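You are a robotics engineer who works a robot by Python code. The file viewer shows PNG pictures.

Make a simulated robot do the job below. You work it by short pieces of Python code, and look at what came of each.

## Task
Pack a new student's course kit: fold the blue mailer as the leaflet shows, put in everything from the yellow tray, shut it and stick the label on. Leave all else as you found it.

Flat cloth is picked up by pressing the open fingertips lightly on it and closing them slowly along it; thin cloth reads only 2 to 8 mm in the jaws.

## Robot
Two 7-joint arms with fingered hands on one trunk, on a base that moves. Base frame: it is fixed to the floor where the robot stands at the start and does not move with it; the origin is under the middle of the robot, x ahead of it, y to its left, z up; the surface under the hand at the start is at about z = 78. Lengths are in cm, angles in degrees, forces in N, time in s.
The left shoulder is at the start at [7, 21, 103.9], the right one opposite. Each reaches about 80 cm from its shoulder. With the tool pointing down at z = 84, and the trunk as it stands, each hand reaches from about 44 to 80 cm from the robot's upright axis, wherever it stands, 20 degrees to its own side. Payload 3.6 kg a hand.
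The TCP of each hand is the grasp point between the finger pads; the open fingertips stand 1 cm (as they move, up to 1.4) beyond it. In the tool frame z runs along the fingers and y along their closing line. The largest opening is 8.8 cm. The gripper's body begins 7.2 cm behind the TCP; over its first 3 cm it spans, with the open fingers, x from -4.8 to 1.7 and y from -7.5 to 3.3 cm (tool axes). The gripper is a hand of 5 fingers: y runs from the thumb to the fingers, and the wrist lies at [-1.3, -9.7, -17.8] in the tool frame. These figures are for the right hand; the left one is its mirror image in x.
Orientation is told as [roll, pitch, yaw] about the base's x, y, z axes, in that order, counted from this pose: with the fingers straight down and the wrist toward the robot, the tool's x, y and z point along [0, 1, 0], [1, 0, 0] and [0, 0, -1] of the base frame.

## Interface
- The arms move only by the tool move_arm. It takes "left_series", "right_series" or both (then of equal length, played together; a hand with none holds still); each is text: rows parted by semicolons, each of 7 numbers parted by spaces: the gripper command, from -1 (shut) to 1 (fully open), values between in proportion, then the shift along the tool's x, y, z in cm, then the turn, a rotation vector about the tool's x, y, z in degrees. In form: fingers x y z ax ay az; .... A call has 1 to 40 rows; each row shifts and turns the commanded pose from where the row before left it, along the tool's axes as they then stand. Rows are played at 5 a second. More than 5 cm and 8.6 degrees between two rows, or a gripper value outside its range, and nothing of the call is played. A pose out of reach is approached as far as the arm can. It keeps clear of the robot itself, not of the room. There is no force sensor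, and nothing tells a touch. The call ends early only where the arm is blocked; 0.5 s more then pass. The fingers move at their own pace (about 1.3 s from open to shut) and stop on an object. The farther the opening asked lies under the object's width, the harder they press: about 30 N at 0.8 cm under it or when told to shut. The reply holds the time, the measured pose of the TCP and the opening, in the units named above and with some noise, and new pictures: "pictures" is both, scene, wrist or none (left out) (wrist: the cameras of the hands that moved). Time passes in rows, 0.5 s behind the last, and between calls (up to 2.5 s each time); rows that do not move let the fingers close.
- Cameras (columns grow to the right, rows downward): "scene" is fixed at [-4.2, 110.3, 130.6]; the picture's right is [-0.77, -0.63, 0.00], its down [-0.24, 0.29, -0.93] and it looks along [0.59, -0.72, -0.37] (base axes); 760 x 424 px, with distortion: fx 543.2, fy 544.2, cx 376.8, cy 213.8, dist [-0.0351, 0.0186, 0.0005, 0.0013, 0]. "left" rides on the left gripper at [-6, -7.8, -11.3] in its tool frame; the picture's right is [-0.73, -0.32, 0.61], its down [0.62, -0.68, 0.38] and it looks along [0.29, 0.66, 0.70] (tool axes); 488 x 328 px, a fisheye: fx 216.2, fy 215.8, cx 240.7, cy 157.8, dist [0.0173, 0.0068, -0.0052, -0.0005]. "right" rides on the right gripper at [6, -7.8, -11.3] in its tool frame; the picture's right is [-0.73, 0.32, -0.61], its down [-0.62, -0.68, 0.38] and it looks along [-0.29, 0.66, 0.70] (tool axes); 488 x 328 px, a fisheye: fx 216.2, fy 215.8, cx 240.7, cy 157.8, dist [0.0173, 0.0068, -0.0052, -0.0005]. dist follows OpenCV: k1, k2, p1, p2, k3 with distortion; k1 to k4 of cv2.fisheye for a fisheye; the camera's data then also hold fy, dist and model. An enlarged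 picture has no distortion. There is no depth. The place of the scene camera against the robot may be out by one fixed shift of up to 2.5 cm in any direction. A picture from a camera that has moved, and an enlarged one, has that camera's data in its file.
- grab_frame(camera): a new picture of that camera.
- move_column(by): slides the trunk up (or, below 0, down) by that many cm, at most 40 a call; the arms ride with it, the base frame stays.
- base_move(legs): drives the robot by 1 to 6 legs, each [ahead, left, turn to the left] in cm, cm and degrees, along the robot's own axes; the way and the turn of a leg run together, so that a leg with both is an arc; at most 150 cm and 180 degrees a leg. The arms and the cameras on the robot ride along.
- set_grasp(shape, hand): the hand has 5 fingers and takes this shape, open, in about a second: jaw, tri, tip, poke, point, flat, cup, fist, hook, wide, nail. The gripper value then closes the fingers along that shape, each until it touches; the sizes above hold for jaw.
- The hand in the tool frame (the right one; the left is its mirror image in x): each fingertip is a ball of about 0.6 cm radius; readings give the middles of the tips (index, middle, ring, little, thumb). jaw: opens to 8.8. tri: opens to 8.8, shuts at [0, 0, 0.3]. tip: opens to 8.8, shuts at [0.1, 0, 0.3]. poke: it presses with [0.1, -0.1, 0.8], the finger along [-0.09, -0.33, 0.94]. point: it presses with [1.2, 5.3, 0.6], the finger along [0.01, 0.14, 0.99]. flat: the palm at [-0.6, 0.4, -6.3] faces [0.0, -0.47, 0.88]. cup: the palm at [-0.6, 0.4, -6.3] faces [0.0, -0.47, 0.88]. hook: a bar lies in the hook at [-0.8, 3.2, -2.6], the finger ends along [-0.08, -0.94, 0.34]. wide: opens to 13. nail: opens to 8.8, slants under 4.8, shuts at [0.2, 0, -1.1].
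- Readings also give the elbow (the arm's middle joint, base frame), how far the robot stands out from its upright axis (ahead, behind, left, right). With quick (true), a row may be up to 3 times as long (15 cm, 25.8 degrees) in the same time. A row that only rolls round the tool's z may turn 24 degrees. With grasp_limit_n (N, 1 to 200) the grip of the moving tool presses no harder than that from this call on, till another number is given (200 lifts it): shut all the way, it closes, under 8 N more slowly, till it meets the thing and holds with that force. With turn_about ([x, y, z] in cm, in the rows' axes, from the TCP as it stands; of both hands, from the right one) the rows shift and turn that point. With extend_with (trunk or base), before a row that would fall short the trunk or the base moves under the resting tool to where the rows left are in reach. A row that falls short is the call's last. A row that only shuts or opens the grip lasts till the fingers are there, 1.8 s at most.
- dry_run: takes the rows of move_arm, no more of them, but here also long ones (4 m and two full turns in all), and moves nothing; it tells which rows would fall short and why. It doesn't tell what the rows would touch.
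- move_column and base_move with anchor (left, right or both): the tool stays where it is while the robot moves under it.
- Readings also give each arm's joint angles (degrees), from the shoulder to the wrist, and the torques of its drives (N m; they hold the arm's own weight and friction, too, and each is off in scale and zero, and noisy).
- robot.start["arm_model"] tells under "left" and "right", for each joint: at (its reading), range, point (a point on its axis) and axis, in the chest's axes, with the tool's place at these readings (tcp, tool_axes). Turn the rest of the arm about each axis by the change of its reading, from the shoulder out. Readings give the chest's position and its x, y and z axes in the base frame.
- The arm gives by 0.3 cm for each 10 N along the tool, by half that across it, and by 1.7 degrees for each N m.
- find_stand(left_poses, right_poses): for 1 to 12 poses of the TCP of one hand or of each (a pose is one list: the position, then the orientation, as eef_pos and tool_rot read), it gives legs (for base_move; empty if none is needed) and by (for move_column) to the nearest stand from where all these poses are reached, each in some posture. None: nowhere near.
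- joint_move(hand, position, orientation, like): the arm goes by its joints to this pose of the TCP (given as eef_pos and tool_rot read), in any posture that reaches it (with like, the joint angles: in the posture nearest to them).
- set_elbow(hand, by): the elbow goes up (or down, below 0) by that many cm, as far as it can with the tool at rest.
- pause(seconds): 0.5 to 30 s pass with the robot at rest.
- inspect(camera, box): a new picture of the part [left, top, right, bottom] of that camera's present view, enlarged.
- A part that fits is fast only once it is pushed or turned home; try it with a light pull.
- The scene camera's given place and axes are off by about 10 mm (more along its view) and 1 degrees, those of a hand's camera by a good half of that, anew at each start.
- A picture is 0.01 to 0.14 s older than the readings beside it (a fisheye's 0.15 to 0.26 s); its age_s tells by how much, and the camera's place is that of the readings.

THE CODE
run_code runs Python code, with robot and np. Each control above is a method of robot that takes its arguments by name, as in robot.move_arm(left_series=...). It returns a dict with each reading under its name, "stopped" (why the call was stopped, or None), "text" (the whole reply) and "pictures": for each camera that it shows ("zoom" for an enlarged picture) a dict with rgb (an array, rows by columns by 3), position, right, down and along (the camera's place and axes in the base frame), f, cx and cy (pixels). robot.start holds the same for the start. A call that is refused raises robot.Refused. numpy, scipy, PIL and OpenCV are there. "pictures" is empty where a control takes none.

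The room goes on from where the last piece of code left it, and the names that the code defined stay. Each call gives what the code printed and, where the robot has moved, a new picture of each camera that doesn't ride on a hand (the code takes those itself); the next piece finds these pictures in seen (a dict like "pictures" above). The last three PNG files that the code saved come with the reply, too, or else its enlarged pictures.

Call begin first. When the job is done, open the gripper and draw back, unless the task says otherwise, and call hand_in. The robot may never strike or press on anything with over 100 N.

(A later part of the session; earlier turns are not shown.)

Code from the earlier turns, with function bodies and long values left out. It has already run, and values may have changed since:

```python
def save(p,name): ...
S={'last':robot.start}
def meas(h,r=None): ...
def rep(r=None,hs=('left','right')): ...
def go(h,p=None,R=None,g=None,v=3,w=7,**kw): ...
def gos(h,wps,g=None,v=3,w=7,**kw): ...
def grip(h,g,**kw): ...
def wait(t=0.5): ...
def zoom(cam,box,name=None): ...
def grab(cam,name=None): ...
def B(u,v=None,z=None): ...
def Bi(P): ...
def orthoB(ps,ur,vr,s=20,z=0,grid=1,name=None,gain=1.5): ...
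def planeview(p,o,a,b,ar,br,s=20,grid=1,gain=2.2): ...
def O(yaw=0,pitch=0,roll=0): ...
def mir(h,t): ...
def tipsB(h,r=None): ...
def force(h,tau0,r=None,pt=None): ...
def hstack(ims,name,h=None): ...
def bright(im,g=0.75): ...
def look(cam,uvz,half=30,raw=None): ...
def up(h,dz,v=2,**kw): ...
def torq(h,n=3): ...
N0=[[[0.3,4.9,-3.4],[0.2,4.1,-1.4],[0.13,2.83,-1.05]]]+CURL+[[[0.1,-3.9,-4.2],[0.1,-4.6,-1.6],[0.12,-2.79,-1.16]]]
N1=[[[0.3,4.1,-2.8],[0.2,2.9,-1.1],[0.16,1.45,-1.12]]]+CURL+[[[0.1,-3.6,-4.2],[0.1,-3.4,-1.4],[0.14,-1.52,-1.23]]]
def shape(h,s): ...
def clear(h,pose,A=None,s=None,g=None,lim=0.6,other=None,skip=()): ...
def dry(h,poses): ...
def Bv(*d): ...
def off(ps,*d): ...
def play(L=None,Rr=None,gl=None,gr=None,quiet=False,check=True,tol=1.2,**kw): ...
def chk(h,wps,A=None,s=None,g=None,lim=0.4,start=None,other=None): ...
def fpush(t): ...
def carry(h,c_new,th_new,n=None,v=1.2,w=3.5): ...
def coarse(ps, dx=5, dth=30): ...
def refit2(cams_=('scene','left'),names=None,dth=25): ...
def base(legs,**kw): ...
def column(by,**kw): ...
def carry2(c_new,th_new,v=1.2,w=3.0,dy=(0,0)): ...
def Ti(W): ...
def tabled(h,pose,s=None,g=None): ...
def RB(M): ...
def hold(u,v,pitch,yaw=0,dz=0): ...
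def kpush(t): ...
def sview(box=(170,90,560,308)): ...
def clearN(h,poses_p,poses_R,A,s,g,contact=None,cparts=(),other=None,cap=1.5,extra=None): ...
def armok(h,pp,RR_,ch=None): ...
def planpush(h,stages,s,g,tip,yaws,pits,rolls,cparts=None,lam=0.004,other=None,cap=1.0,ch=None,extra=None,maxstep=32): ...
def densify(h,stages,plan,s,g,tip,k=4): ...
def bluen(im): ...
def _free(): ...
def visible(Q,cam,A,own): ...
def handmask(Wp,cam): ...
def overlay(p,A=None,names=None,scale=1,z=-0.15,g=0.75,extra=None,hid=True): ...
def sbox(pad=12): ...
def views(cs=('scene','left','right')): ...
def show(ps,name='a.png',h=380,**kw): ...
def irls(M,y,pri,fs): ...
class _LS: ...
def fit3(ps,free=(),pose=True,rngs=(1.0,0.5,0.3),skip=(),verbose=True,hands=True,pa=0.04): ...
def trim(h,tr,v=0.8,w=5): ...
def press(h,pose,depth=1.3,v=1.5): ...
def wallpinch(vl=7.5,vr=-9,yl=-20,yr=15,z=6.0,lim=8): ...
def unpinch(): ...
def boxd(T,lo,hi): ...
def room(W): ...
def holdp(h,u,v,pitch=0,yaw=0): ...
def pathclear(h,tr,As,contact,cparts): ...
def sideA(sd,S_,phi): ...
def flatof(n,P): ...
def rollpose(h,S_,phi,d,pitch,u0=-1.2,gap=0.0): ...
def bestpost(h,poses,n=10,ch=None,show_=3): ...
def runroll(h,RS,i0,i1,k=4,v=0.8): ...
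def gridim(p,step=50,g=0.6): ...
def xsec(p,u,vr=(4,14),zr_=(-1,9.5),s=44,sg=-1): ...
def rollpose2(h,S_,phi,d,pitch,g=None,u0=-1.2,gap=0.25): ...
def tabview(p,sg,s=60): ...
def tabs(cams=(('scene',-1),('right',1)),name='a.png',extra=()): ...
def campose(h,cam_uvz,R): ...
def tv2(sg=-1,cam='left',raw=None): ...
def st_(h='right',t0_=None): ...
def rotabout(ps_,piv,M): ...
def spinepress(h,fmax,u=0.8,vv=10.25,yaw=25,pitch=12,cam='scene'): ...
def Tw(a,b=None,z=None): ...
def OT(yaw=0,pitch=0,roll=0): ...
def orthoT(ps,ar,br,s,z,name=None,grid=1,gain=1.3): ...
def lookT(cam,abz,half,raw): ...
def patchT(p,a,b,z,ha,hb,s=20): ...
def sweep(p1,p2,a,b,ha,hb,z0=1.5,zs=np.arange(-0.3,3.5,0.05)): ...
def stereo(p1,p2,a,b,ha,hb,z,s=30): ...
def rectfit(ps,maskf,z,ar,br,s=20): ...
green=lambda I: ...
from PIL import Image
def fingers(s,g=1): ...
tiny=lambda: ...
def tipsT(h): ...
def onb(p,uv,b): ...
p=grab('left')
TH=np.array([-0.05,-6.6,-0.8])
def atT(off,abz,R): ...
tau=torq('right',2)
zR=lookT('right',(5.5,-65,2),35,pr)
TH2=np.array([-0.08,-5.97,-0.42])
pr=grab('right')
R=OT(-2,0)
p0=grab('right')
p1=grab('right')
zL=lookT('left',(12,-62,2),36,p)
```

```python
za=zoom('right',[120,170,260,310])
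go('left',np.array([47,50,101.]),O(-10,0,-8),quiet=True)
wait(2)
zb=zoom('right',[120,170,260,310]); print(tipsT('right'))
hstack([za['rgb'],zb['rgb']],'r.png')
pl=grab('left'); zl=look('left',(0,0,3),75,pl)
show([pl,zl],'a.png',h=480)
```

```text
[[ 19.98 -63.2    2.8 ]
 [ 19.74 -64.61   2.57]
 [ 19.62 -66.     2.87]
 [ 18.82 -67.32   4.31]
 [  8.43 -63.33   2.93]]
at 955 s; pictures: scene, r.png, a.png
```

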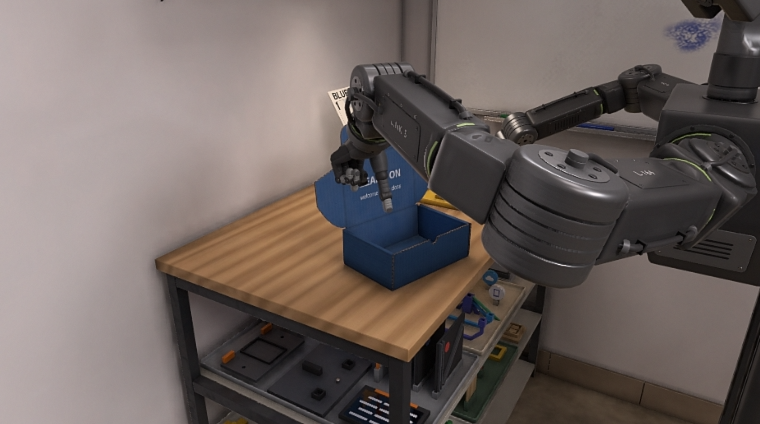

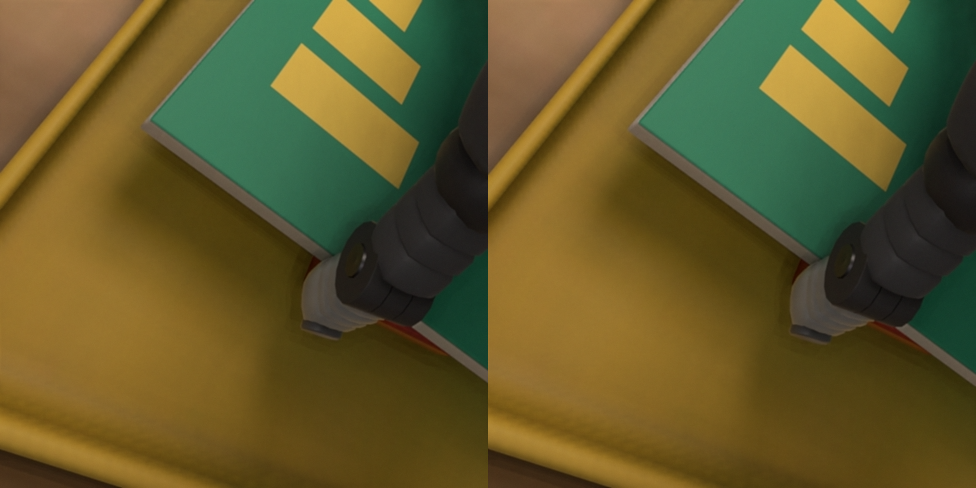

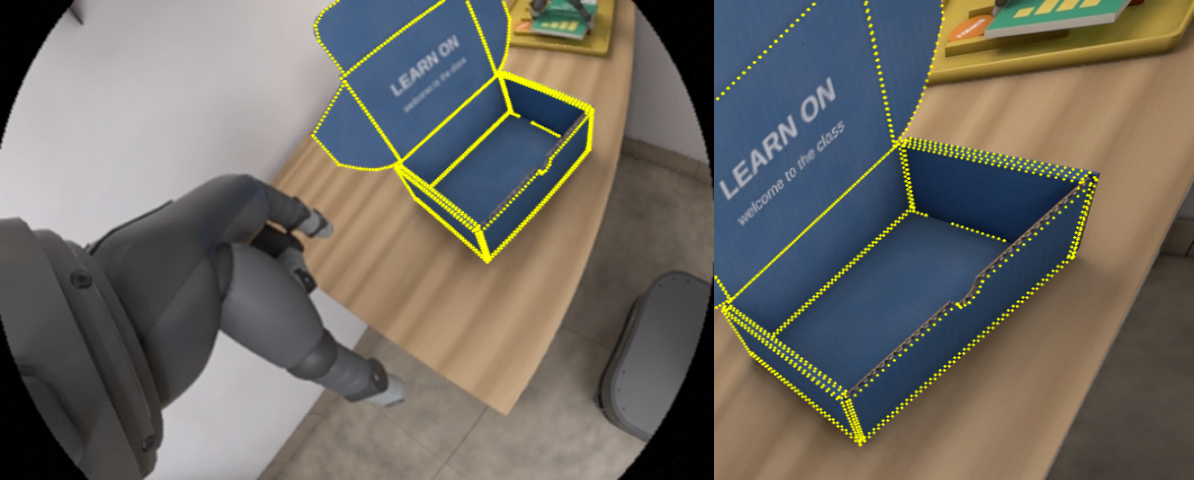

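```python
wps=[(Tw(14.3,-63.7,6),OT(-2,0)),(B(-0.5,-24,7),O(10,0)),(B(-1.5,-19,9.5),O(8,0)),(B(-0.8,0,9.5),O(0,0)),(B(-0.1,2,9.0),O(0,0))]
chk('right',wps,s='wide',g=0.63,lim=1.0)
gos('right',wps,v=1.5,w=3); wait(0.5)
pr=grab('right'); pl=grab('left'); zl=look('left',(0,0,5),75,pl)
zt=Bi(meas('right')[0])[2]+0.75
orthoB([pr],(-10,10),(-12,13),30,zt,name='o.png')
hstack([pr['rgb'],zl['rgb']],'a.png',h=480); print(tipsB('right'))
```

```text
chk right {} other (9.1, 'cam', 'idx3') z (3.1, 'mid3')
R [56.58 29.25 87.29] [ 0.1  0.  -9.6] w 9.84 err [-0.16  0.18 -0.01] [ 0.1 -0.   0.3] q [ 109    0 -119   87   74  -71  109]
[[ 5.45  2.71  9.23]
 [ 5.27  1.29  9.  ]
 [ 5.19 -0.1   9.31]
 [ 4.44 -1.45 10.74]
 [-6.05  2.12  9.28]]
at 963 s; pictures: scene, o.png, a.png
```

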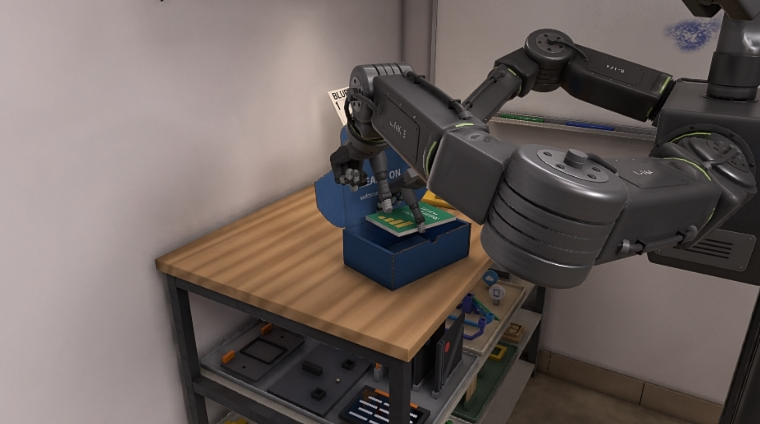

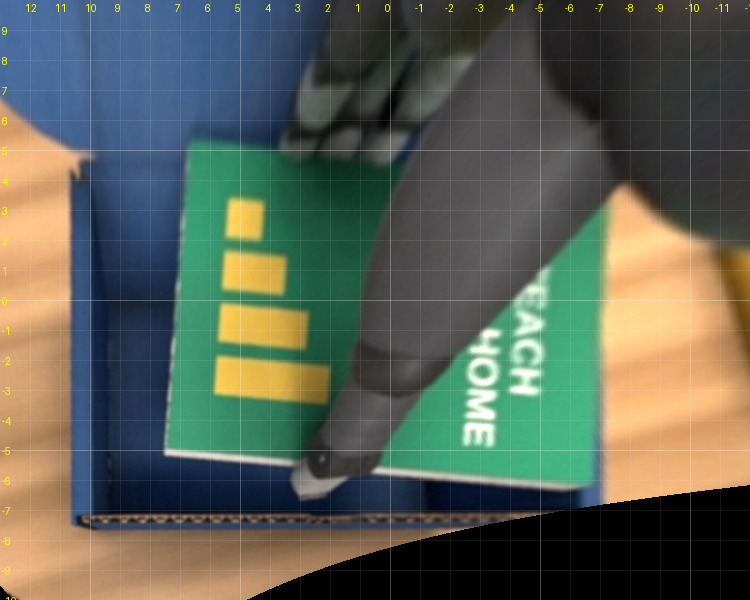

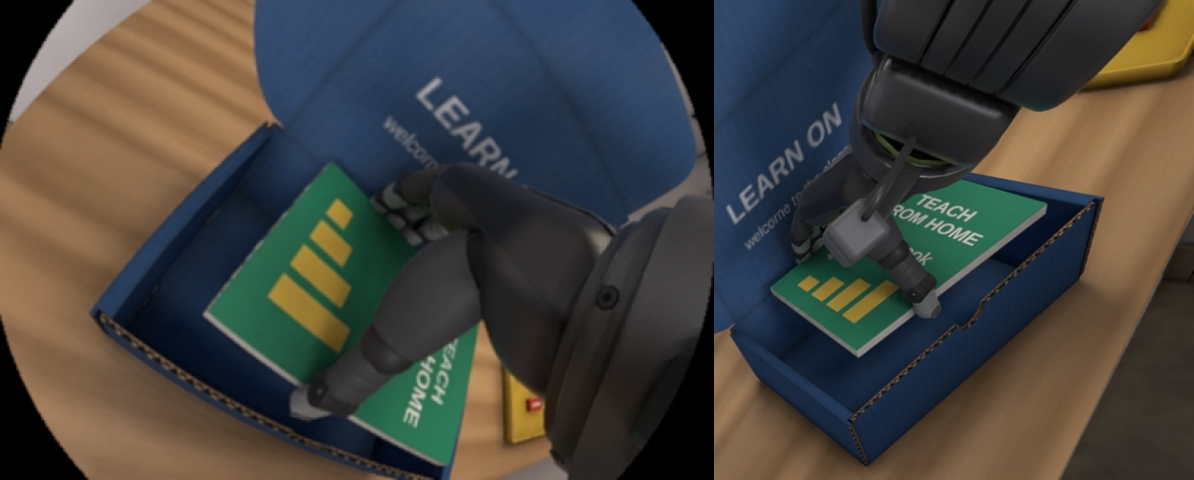

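```python
R=O(4.5,0)
go('right',B(0.15,1.9,8.5),R,v=1,w=3,quiet=True); wait(0.5); tau=torq('right',1)
for zz in (5,2,0.75):
    go('right',B(0.1,1.9,zz),R,v=0.8,quiet=True); wait(0.5)
    F=force('right',tau); print(zz,F.round(1),tipsB('right')[[1,4]])
pr=grab('right'); pl=grab('left'); zl=look('left',(0,0,3),75,pl)
show([pr,zl],'a.png',h=480)
```

```text
5 [ 0.6  0.3 -0.7] [[ 5.7   1.54  4.98]
 [-5.65  1.56  5.26]]
2 [ 1.   0.4 -1.1] [[ 5.62  1.5   1.91]
 [-5.81  1.65  2.12]]
0.75 [ 1.   0.3 -0.7] [[ 5.75  1.35  0.71]
 [-5.6   1.31  1.03]]
at 971 s; pictures: scene, a.png
```

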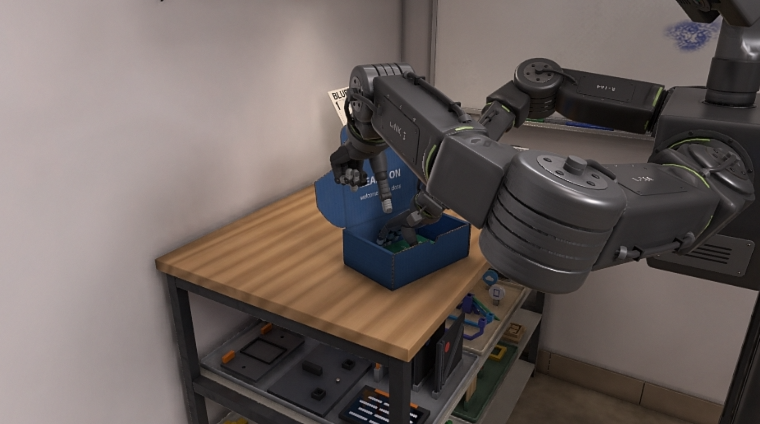

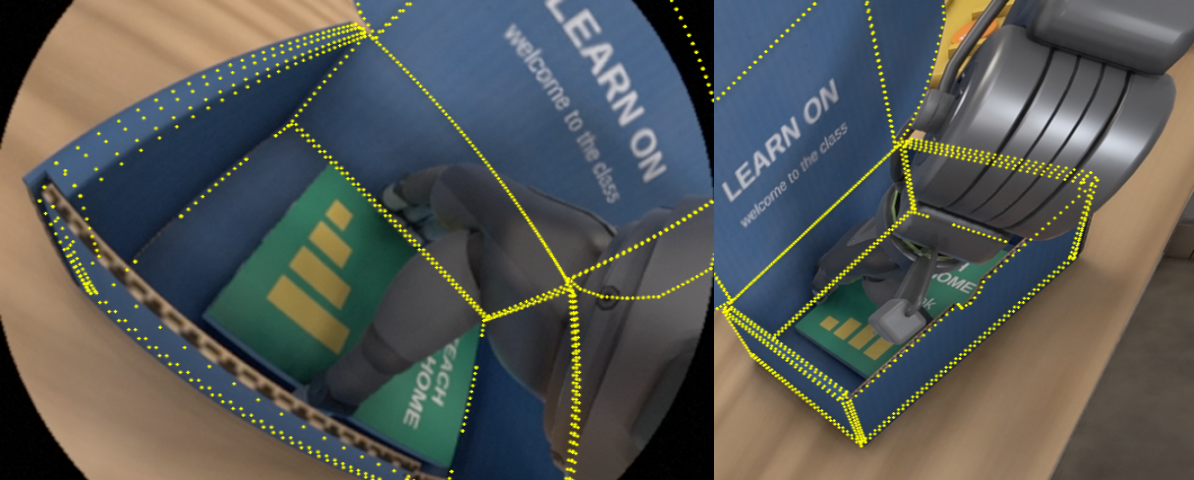

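```python
go('right',B(0.05,1.9,0.62),R,v=0.3,quiet=True)
grip('right',0.69,quiet=True); wait(1); print(tipsB('right'))
up('right',1.6,v=0.5); grip('right',0.4,quiet=True)
go('right',B(-0.3,2,10),O(4.5,0),v=1.5,quiet=True); wait(0.5)
pr=grab('right'); orthoB([pr],(-10,10),(-12,13),26,0.8,name='o.png')
gos('right',[(B(-2,-19,11),O(8,0)),(Tw(12,-68,9),OT(0,0))],quiet=True); shape('right','nail'); wait(0.5)
V4=grab('right'); Image.fromarray(V4['rgb']).resize((976,656)).save('r.png')
z4=lookT('right',(11,-65,1),45,V4); save(z4,'z.png')
```

```text
[[ 5.92  2.88  0.89]
 [ 6.11  1.42  0.72]
 [ 6.23  0.09  1.03]
 [ 5.79 -1.32  2.64]
 [-6.11  1.43  0.92]]
at 985 s; pictures: scene, o.png, r.png, z.png
```

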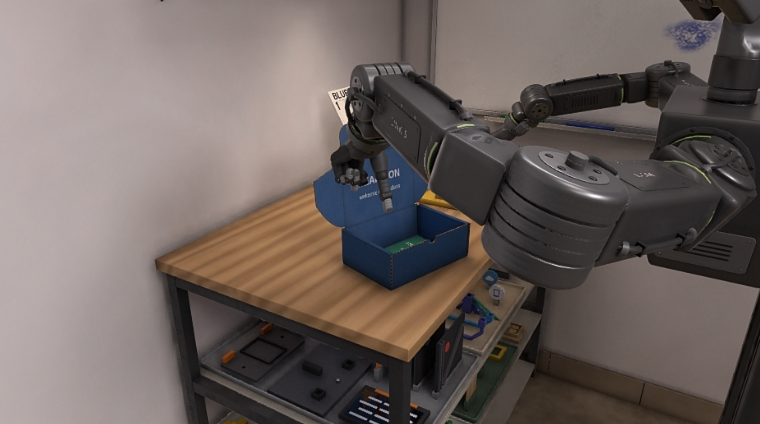

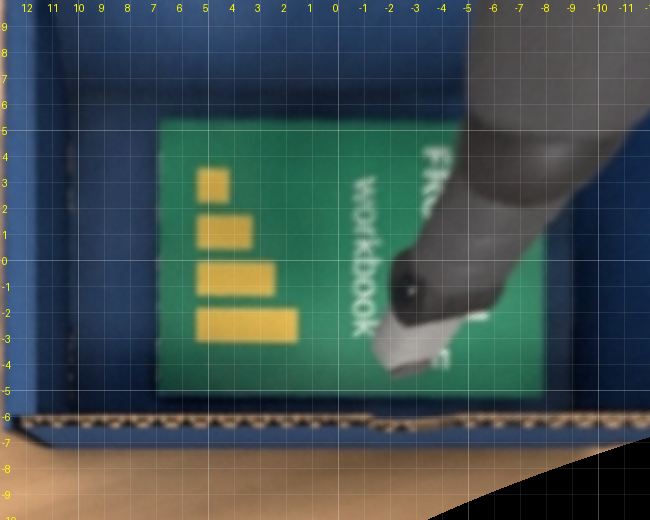

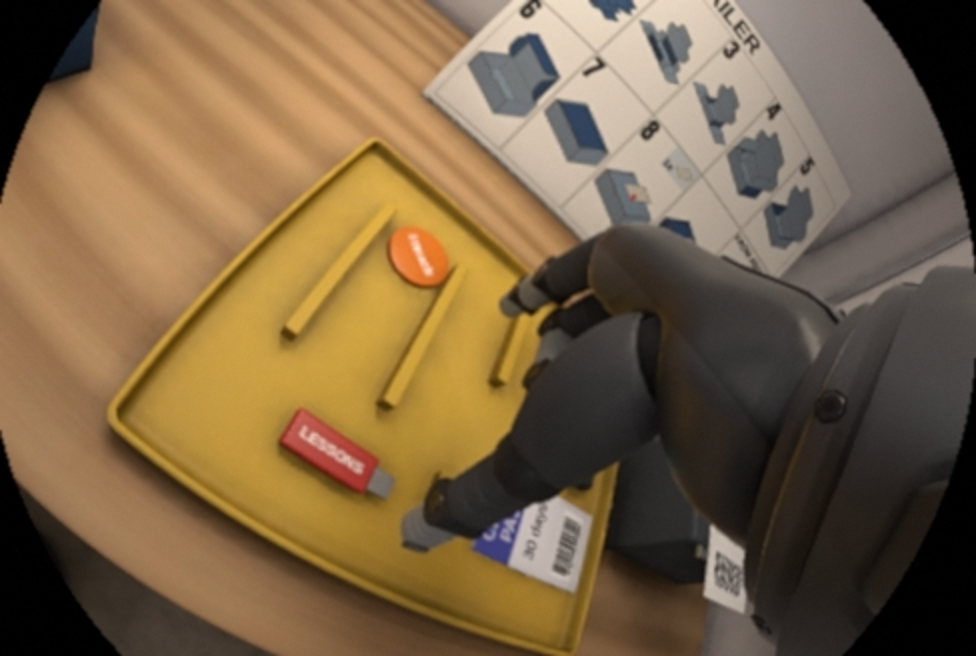

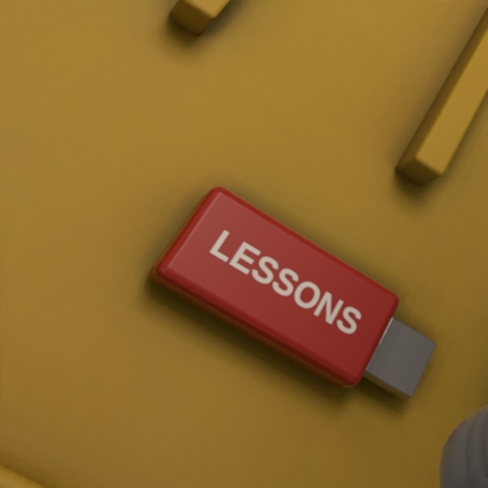

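```python
go('right',Tw(12,-76,12),OT(0,0),quiet=True); wait(0.5)
V5=grab('right')
a=orthoT([V4],(3,30),(-87,-54),22,1.0); b=orthoT([V5],(3,30),(-87,-54),22,1.0)
hstack([a,b],'o.png')
s0=robot.start['pictures']['scene']['rgb']
Image.fromarray(s0[150:250,400:540]).resize((980,700),Image.BICUBIC).save('s0.png')
print(robot.start['pictures'].keys())
hstack([robot.start['pictures'][k]['rgb'] for k in robot.start['pictures'] if k!='scene'] or [s0],'s1.png',h=500)
```

```text
dict_keys(['scene', 'right', 'left'])
at 989 s; pictures: scene, o.png, s0.png, s1.png
```

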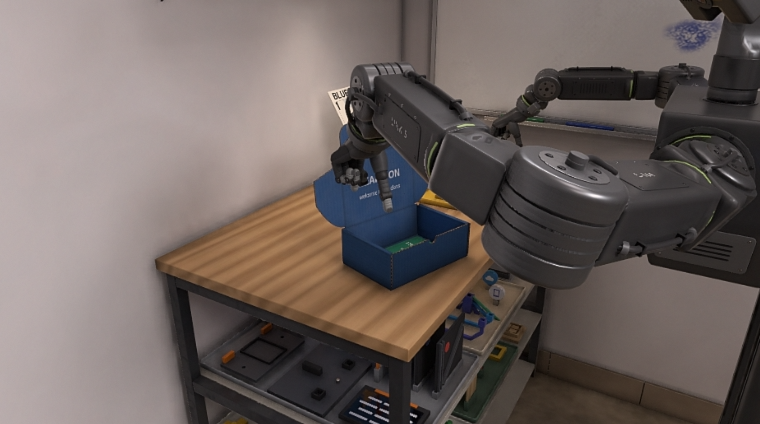

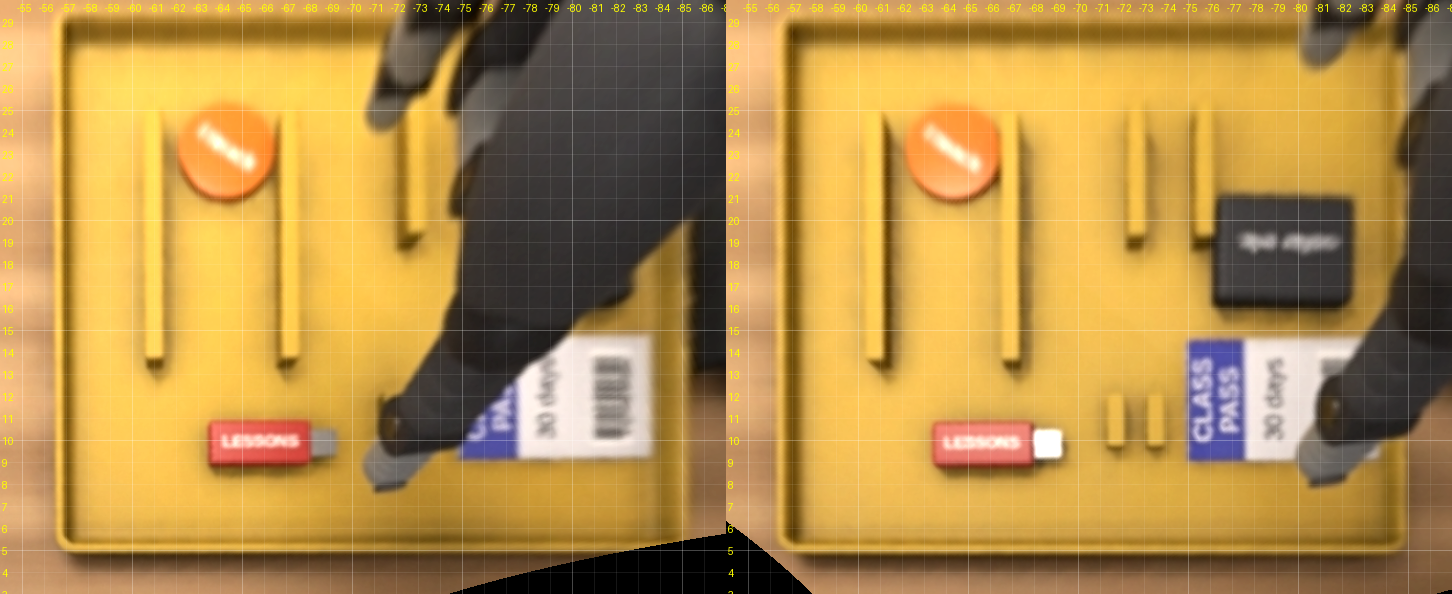

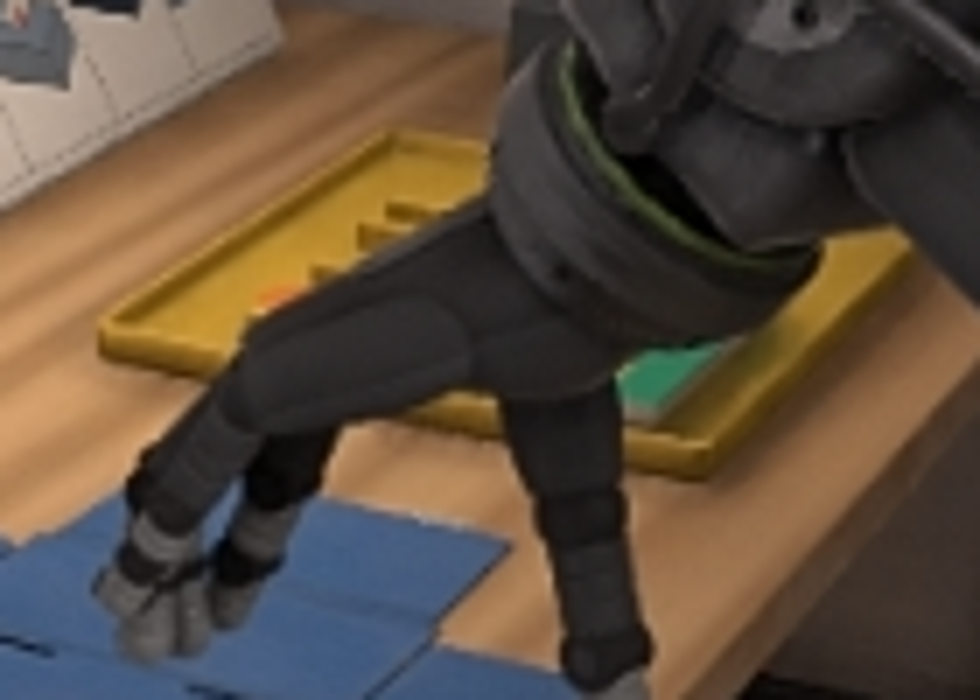

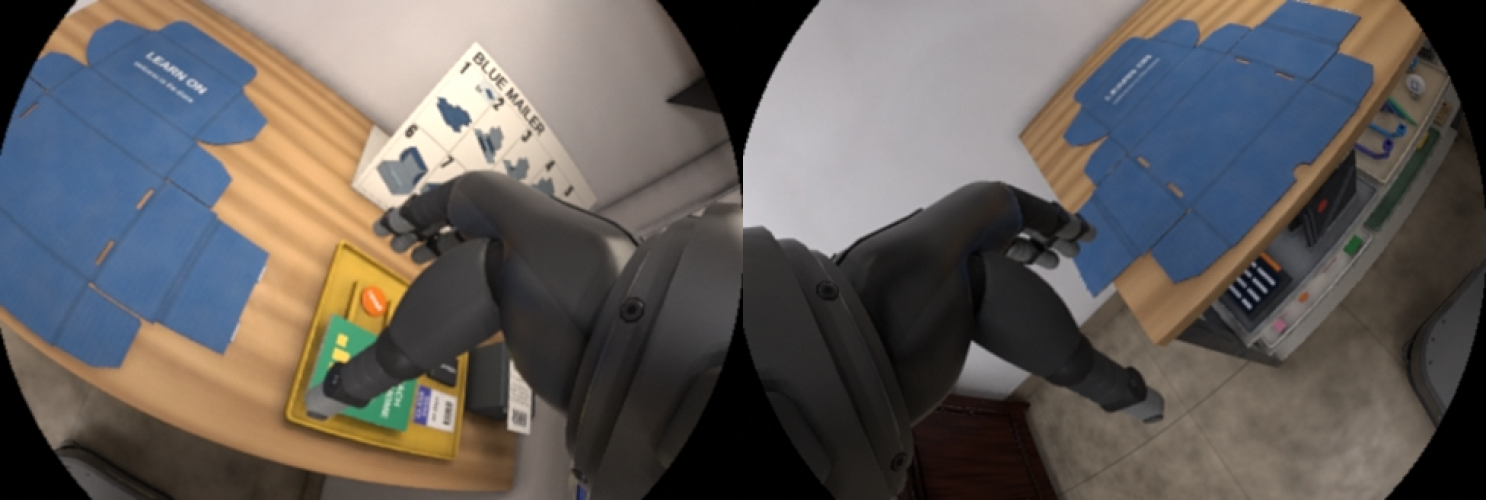

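```python
go('right',Tw(9.85,-66.2,5),OT(0,0),quiet=True)
for g in (0.5,0.2,0.0,-0.25):
    grip('right',g,quiet=True); wait(0.5); t=S['last']['right_fingertips']; print(g,S['last']['right_gripper_width'],t[0],t[4],t[1:4])
print(N0,N1)
go('left',np.array([47,36,99.]),O(-15,0,-25),quiet=True); wait(0.5)
pl=grab('left'); P,R_=meas('right'); zL=lookT('left',(10,-66,4),22,pl)
planeview(zL,Tw(0,-66.2,0),Tw(1,0,0)-Tw(0,0,0),np.array([0,0,-1.]),(3,17),(-11,1),s=45,gain=1.6).save('z.png'); print(tipsT('right'))
```

```text
0.5 6.6 [0.03, 3.89, 0.0] [0.01, -3.86, -0.04] [[-0.75, -0.35, -3.97], [-2.06, -0.54, -4.6], [-3.01, -0.64, -5.21]]
0.2 5.16 [-0.03, 3.1, -0.89] [0.07, -3.31, -0.84] [[-0.75, -0.29, -3.94], [-2.09, -0.54, -4.81], [-3.06, -0.71, -5.18]]
0.0 4.39 [0.06, 2.85, -1.16] [0.15, -2.79, -1.16] [[-0.75, -0.29, -3.94], [-2.15, -0.58, -4.57], [-3.06, -0.71, -5.18]]
-0.25 3.22 [0.11, 2.28, -1.0] [-0.04, -2.36, -1.12] [[-0.71, -0.28, -3.91], [-2.05, -0.57, -4.67], [-3.08, -0.79, -5.15]]
[[[0.3, 4.9, -3.4], [0.2, 4.1, -1.4], [0.13, 2.83, -1.05]], [[-0.85, 2.7, -2.3], [-0.85, 0.3, -2.3], [-0.8, -0.3, -3.9]], [[-2.2, 2.3, -2.8], [-2.2, 0, -2.9], [-2.1, -0.6, -4.6]], [[-3.4, 1.6, -3.8], [-3.3, -0.2, -3.7], [-3.1, -0.75, -5.2]], [[0.1, -3.9, -4.2], [0.1, -4.6, -1.6], [0.12, -2.79, -1.16]]] [[[0.3, 4.1, -2.8], [0.2, 2.9, -1.1], [0.16, 1.45, -1.12]], [[-0.85, 2.7, -2.3], [-0.85, 0.3, -2.3], [-0.8, -0.3, -3.9]], [[-2.2, 2.3, -2.8], [-2.2, 0, -2.9], [-2.1, -0.6, -4.6]], [[-3.4, 1.6, -3.8], [-3.3, -0.2, -3.7], [-3.1, -0.75, -5.2]], [[0.1, -3.6, -4.2], [0.1, -3.4, -1.4], [0.14, -1.52, -1.23]]]
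[[ 11.88 -65.91   6.04]
 [  9.32 -66.76   8.95]
 [  9.03 -68.1    9.7 ]
 [  8.87 -69.14  10.17]
 [  7.24 -66.09   6.16]]
at 1002 s; pictures: scene, z.png
```

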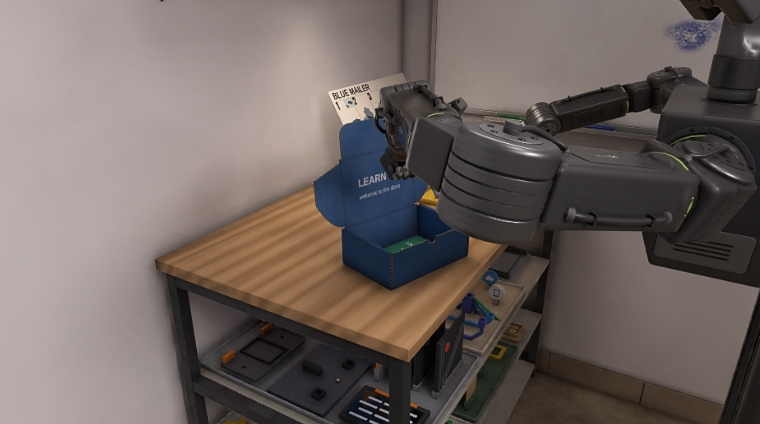

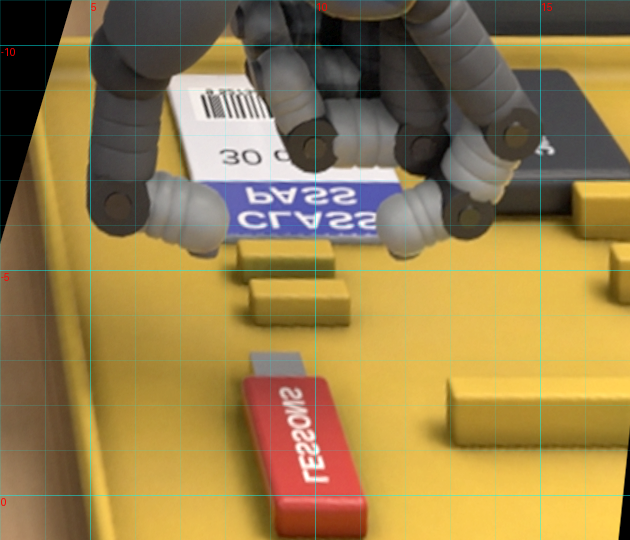

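```python
def touchdown(h,p,R,z0,z1,step=0.15,thr=2.0):
    tau=torq(h,2); z=z0
    while True:
        go(h,np.r_[p[:2],z],R,v=0.5,quiet=True); wait(0.5); F=force(h,tau)
        print('  z',round(z-78,2),'meas',Ti(meas(h)[0]),F.round(1))
        if F[2]>thr or z<=z1: return z
        z=max(z1,z-step)
shape('right','tri')
go('right',Tw(9.95,-65.9,3.2),OT(0,0),g=-0.25,quiet=True); wait(1); print(tipsT('right'))
go('right',Tw(9.95,-65.9,2.0),OT(0,0),v=0.6,quiet=True)
zz=touchdown('right',Tw(9.95,-65.9,0),OT(),78+1.65,78+1.1); print(tipsT('right'))
zL=lookT('left',(10,-66,2),22,pl)
planeview(zL,Tw(0,-66,0),Tw(1,0,0)-Tw(0,0,0),np.array([0,0,-1.]),(3,17),(-8,2),s=45,gain=1.6).save('z.png')
```

```text
[[ 12.2  -65.1    2.93]
 [ 12.16 -66.56   2.93]
 [  9.28 -67.93   7.86]
 [  9.21 -68.87   8.34]
 [  7.56 -65.78   2.9 ]]
  z 1.65 meas [  9.96 -65.73   1.77] [-0.1 -0.2  1.7]
  z 1.5 meas [  9.94 -65.62   1.44] [-1.1  0.9  2.7]
[[ 12.2  -64.96   1.16]
 [ 12.21 -66.31   1.17]
 [  9.27 -67.79   6.09]
 [  9.2  -68.73   6.57]
 [  7.57 -65.64   1.12]]
at 1008 s; pictures: scene, z.png
```

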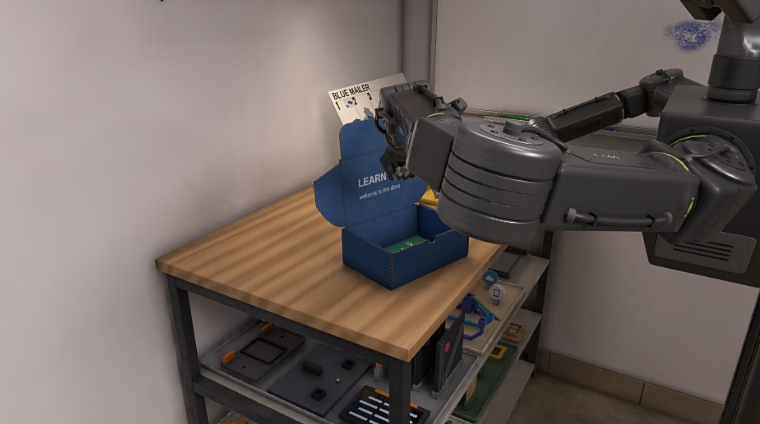

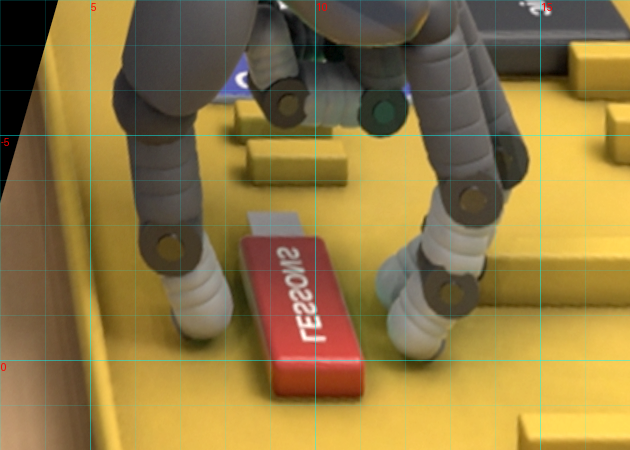

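```python
go('right',Tw(9.95,-65.9,1.42),OT(0,0),v=0.5,quiet=True)
grip('right',-1,grasp_limit_n=9,quiet=True); wait(1); print(tipsT('right'),S['last']['right_gripper_width'])
up('right',2.0,v=0.6); wait(0.5); print(tipsT('right'),S['last']['right_gripper_width'])
zL=lookT('left',(10,-66,3),22,pl)
planeview(zL,Tw(0,-66,0),Tw(1,0,0)-Tw(0,0,0),np.array([0,0,-1.]),(3,17),(-8,2),s=45,gain=1.6).save('z.png')
go('left',np.array([47,50,101.]),O(-10,0,-8),quiet=True); wait(0.5)
pl=grab('left'); zl=look('left',(0,0,3),75,pl); sc=grab('scene'); zs=look('scene',(0,0,6),60,sc)
fit3([pl,zl,zs],[]); show([zl,zs],'a.png',h=480); print(S['last']['right_gripper_width'])
```

```text
[[ 10.93 -65.21   1.17]
 [ 11.08 -66.64   1.17]
 [  9.28 -67.94   6.61]
 [  9.08 -68.92   7.13]
 [  8.3  -65.88   1.24]] 1.52
[[ 10.97 -65.09   3.06]
 [ 11.01 -66.57   3.08]
 [  9.27 -67.88   8.78]
 [  9.21 -68.79   9.25]
 [  8.17 -65.76   3.08]] 1.42
fit3 908 0.066 [56.82 27.05] -9.99 
1.42
at 1014 s; pictures: scene, z.png, a.png
```

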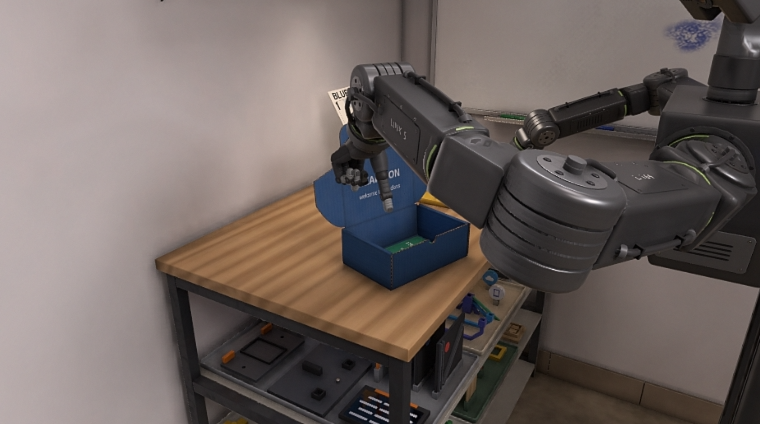

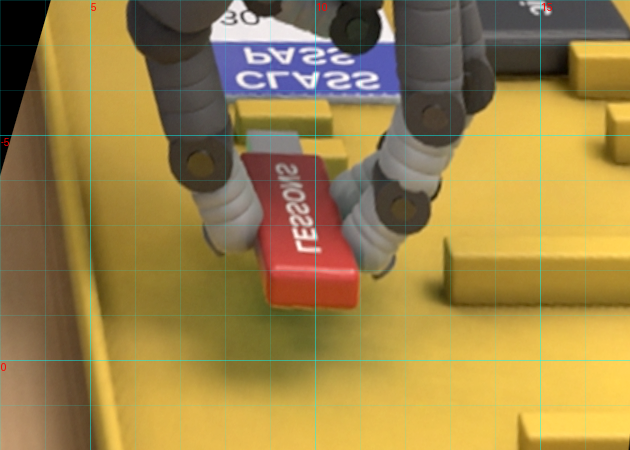

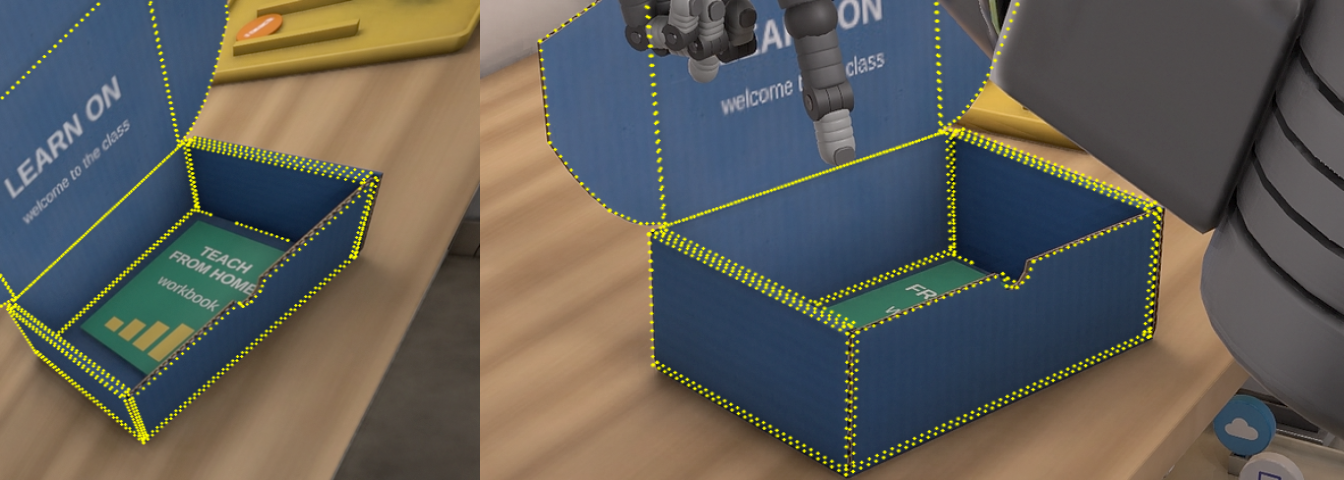

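```python
tgt=(B(-2.6,-4.2,1.85),O(3,0))
print(clear('right',tgt,s='tri',g=-0.35,lim=1.0))
wps=[(Tw(10,-65,7),OT(0,0)),(B(-2,-20,10),O(8,0)),(B(-2.4,-4.2,10),O(3,0)),(B(-2.6,-4.2,2.6),O(3,0))]
chk('right',wps,s='tri',g=-0.6,lim=0.8)
gos('right',wps,v=2,w=4,quiet=True); wait(0.5); print(S['last']['right_gripper_width'])
go('right',*tgt,v=0.4,quiet=True); wait(0.5); print(tipsB('right'))
grip('right',-0.38,quiet=True); wait(0.5)
up('right',1.5,v=0.6); go('right',B(-1,0,10),O(3,0),quiet=True); wait(0.5)
pr=grab('right'); orthoB([pr],(-10,10),(-12,13),26,1.2,name='o.png')
gos('right',[(B(-2,-19,11),O(8,0)),(Tw(18.5,-79.3,8),OT(0,0))],g=0.4,quiet=True); wait(0.5)
V6=grab('right'); z6=lookT('right',(18.5,-79.3,1),40,V6); hstack([V6['rgb'],z6['rgb']],'r.png',h=488)
```

```text
F/thb1:0.8 F/thb2:0.9 base/idx3:1.0 base/mid3:0.9 | other 17.6 cam-idx3 | zmin 1.2 mid3
chk right {} other (15.9, 'cam', 'idx3') z (2.0, 'mid3')
1.48
[[-1.61 -3.5   1.36]
 [-1.46 -4.89  1.44]
 [-2.99 -6.37  7.22]
 [-3.04 -7.37  7.62]
 [-4.26 -4.2   1.32]]
at 1032 s; pictures: scene, o.png, r.png
```

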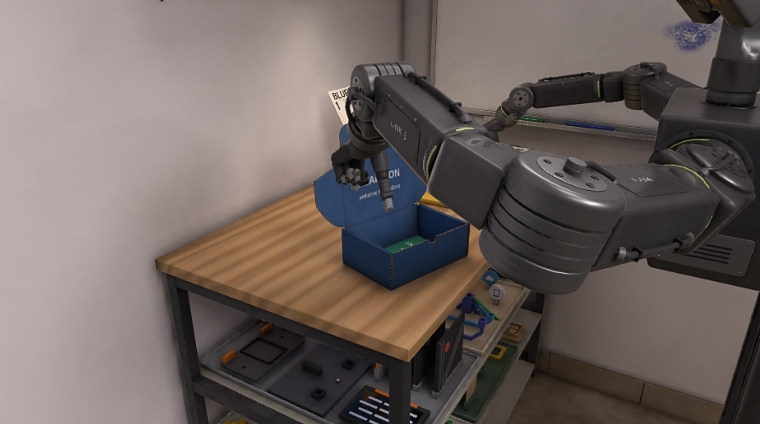

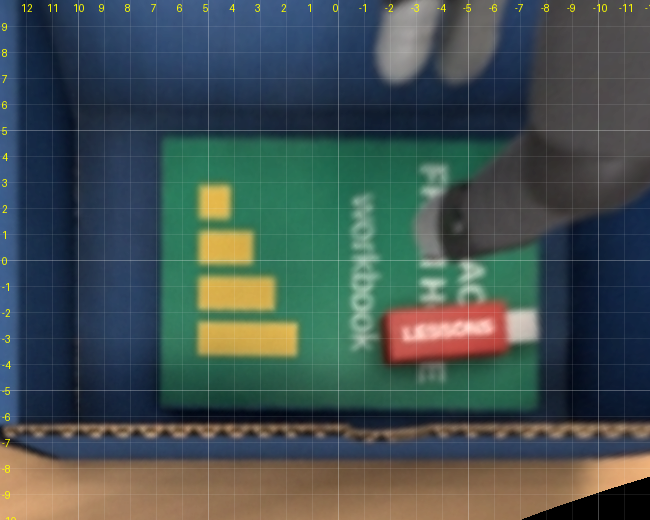

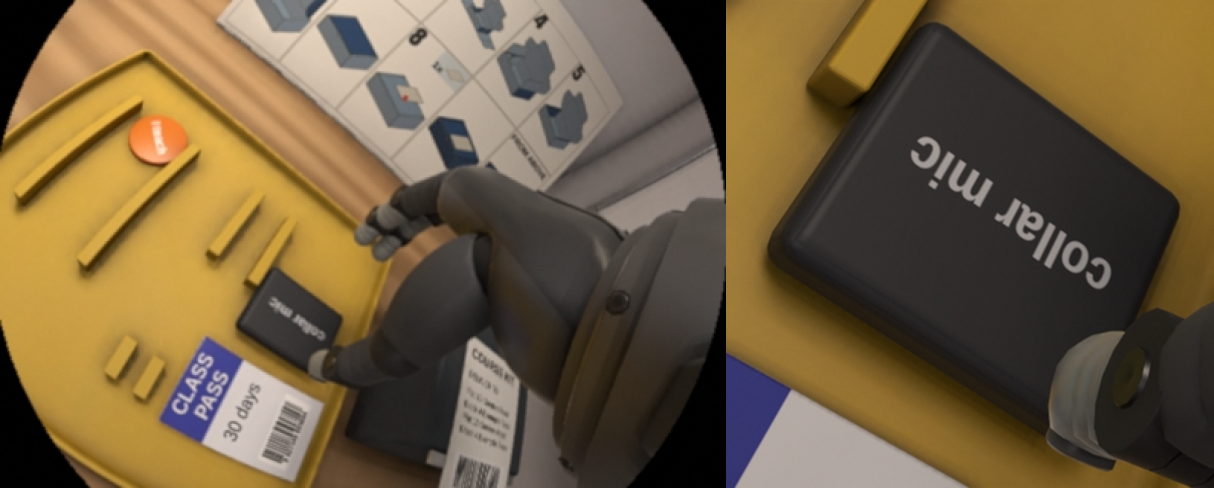

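```python
o=orthoT([z6],(14,24),(-85,-74),40,1.8)
go('right',Tw(18.55,-79.2,3.6),OT(0,0),g=0.3,quiet=True); wait(1); print(tipsT('right')[[0,1,4]])
pr=grab('right'); z=lookT('right',(18.5,-79.3,1),50,pr); o2=orthoT([z],(14,24),(-85,-74),40,1.8)
hstack([o,o2],'o.png')
```

```text
[[ 21.92 -78.49   3.11]
 [ 21.91 -79.86   3.22]
 [ 15.02 -79.16   3.14]]
at 1035 s; pictures: scene, o.png
```

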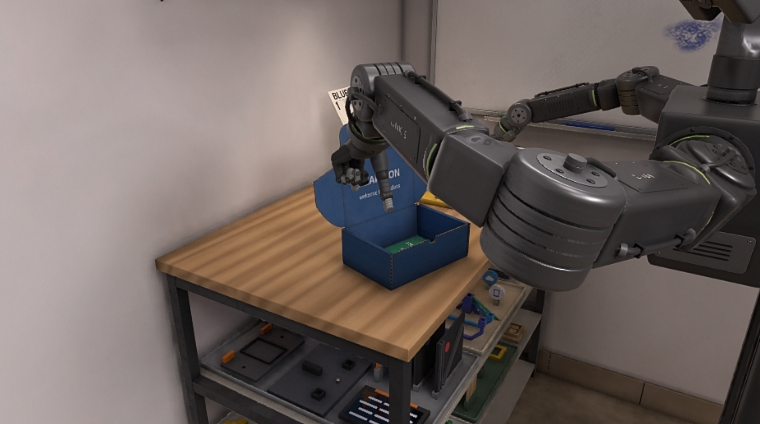

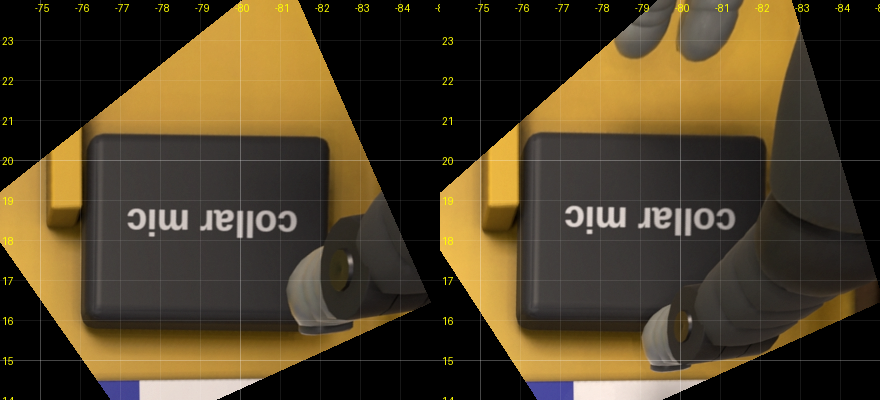

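```python
go('right',Tw(18.55,-79.25,1.6),OT(0,0),g=0.27,v=0.6,quiet=True); wait(0.5); print(tipsT('right')[[0,1,4]])
grip('right',-1,grasp_limit_n=10,quiet=True); wait(1); print(tipsT('right')[[0,1,4]],S['last']['right_gripper_width'])
p0=grab('right'); up('right',2.0,v=0.6); wait(1.5); print(tipsT('right')[[0,1,4]],S['last']['right_gripper_width'])
p1=grab('right'); hstack([p0['rgb'],p1['rgb']],'r.png',h=480)
```

```text
[[ 21.99 -78.39   1.37]
 [ 22.02 -79.84   1.43]
 [ 15.16 -79.21   1.45]]
[[ 21.2  -78.42   1.26]
 [ 21.24 -79.91   1.3 ]
 [ 15.76 -79.19   1.37]] 4.19
[[ 21.2  -78.58   3.15]
 [ 21.23 -80.07   3.19]
 [ 15.64 -79.39   3.12]] 4.19
at 1041 s; pictures: scene, r.png
```

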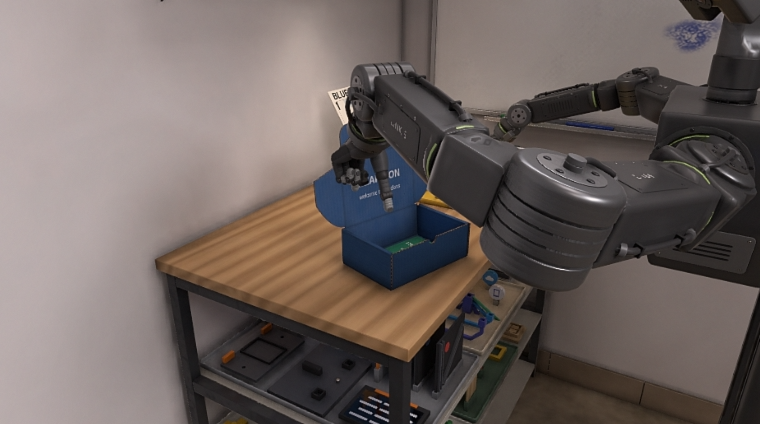

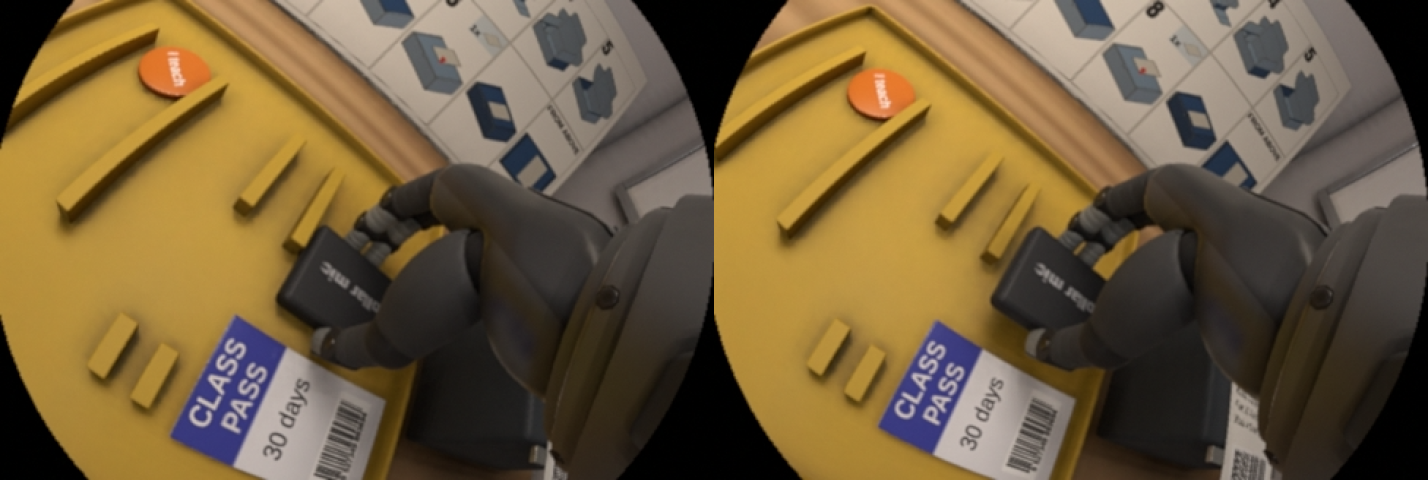

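```python
R=O(2,-7); tgt=(B(2.0,-4.3,2.25),R)
print(clear('right',tgt,s='tri',g=0.15,lim=1.0))
wps=[(Tw(17,-77,7),OT(0,0)),(Tw(13,-62,7),OT(0,0)),(B(-1,-20,10),O(8,0)),(B(0.5,-4.3,10),R),(B(1.9,-4.3,5),R),(B(2.0,-4.3,3.0),R)]
chk('right',wps,s='tri',g=0.0,lim=0.8)
gos('right',wps,v=2,w=4,quiet=True); wait(0.5); print(S['last']['right_gripper_width'])
go('right',*tgt,v=0.4,quiet=True); wait(0.5); print(tipsB('right')[[0,1,4]])
pr=grab('right'); Image.fromarray(bright(pr['rgb'],0.7)).resize((976,656)).save('r.png')
```

```text
K/mid1:0.8 K/mid2:0.8 K/mid3:0.8 | other 17.7 cam-idx3 | zmin 1.4 thb3
chk right {} other (15.8, 'cam', 'idx3') z (2.2, 'thb3')
4.12
[[ 4.59 -3.49  2.33]
 [ 4.49 -4.87  2.19]
 [-1.08 -4.33  1.62]]
at 1051 s; pictures: scene, r.png
```

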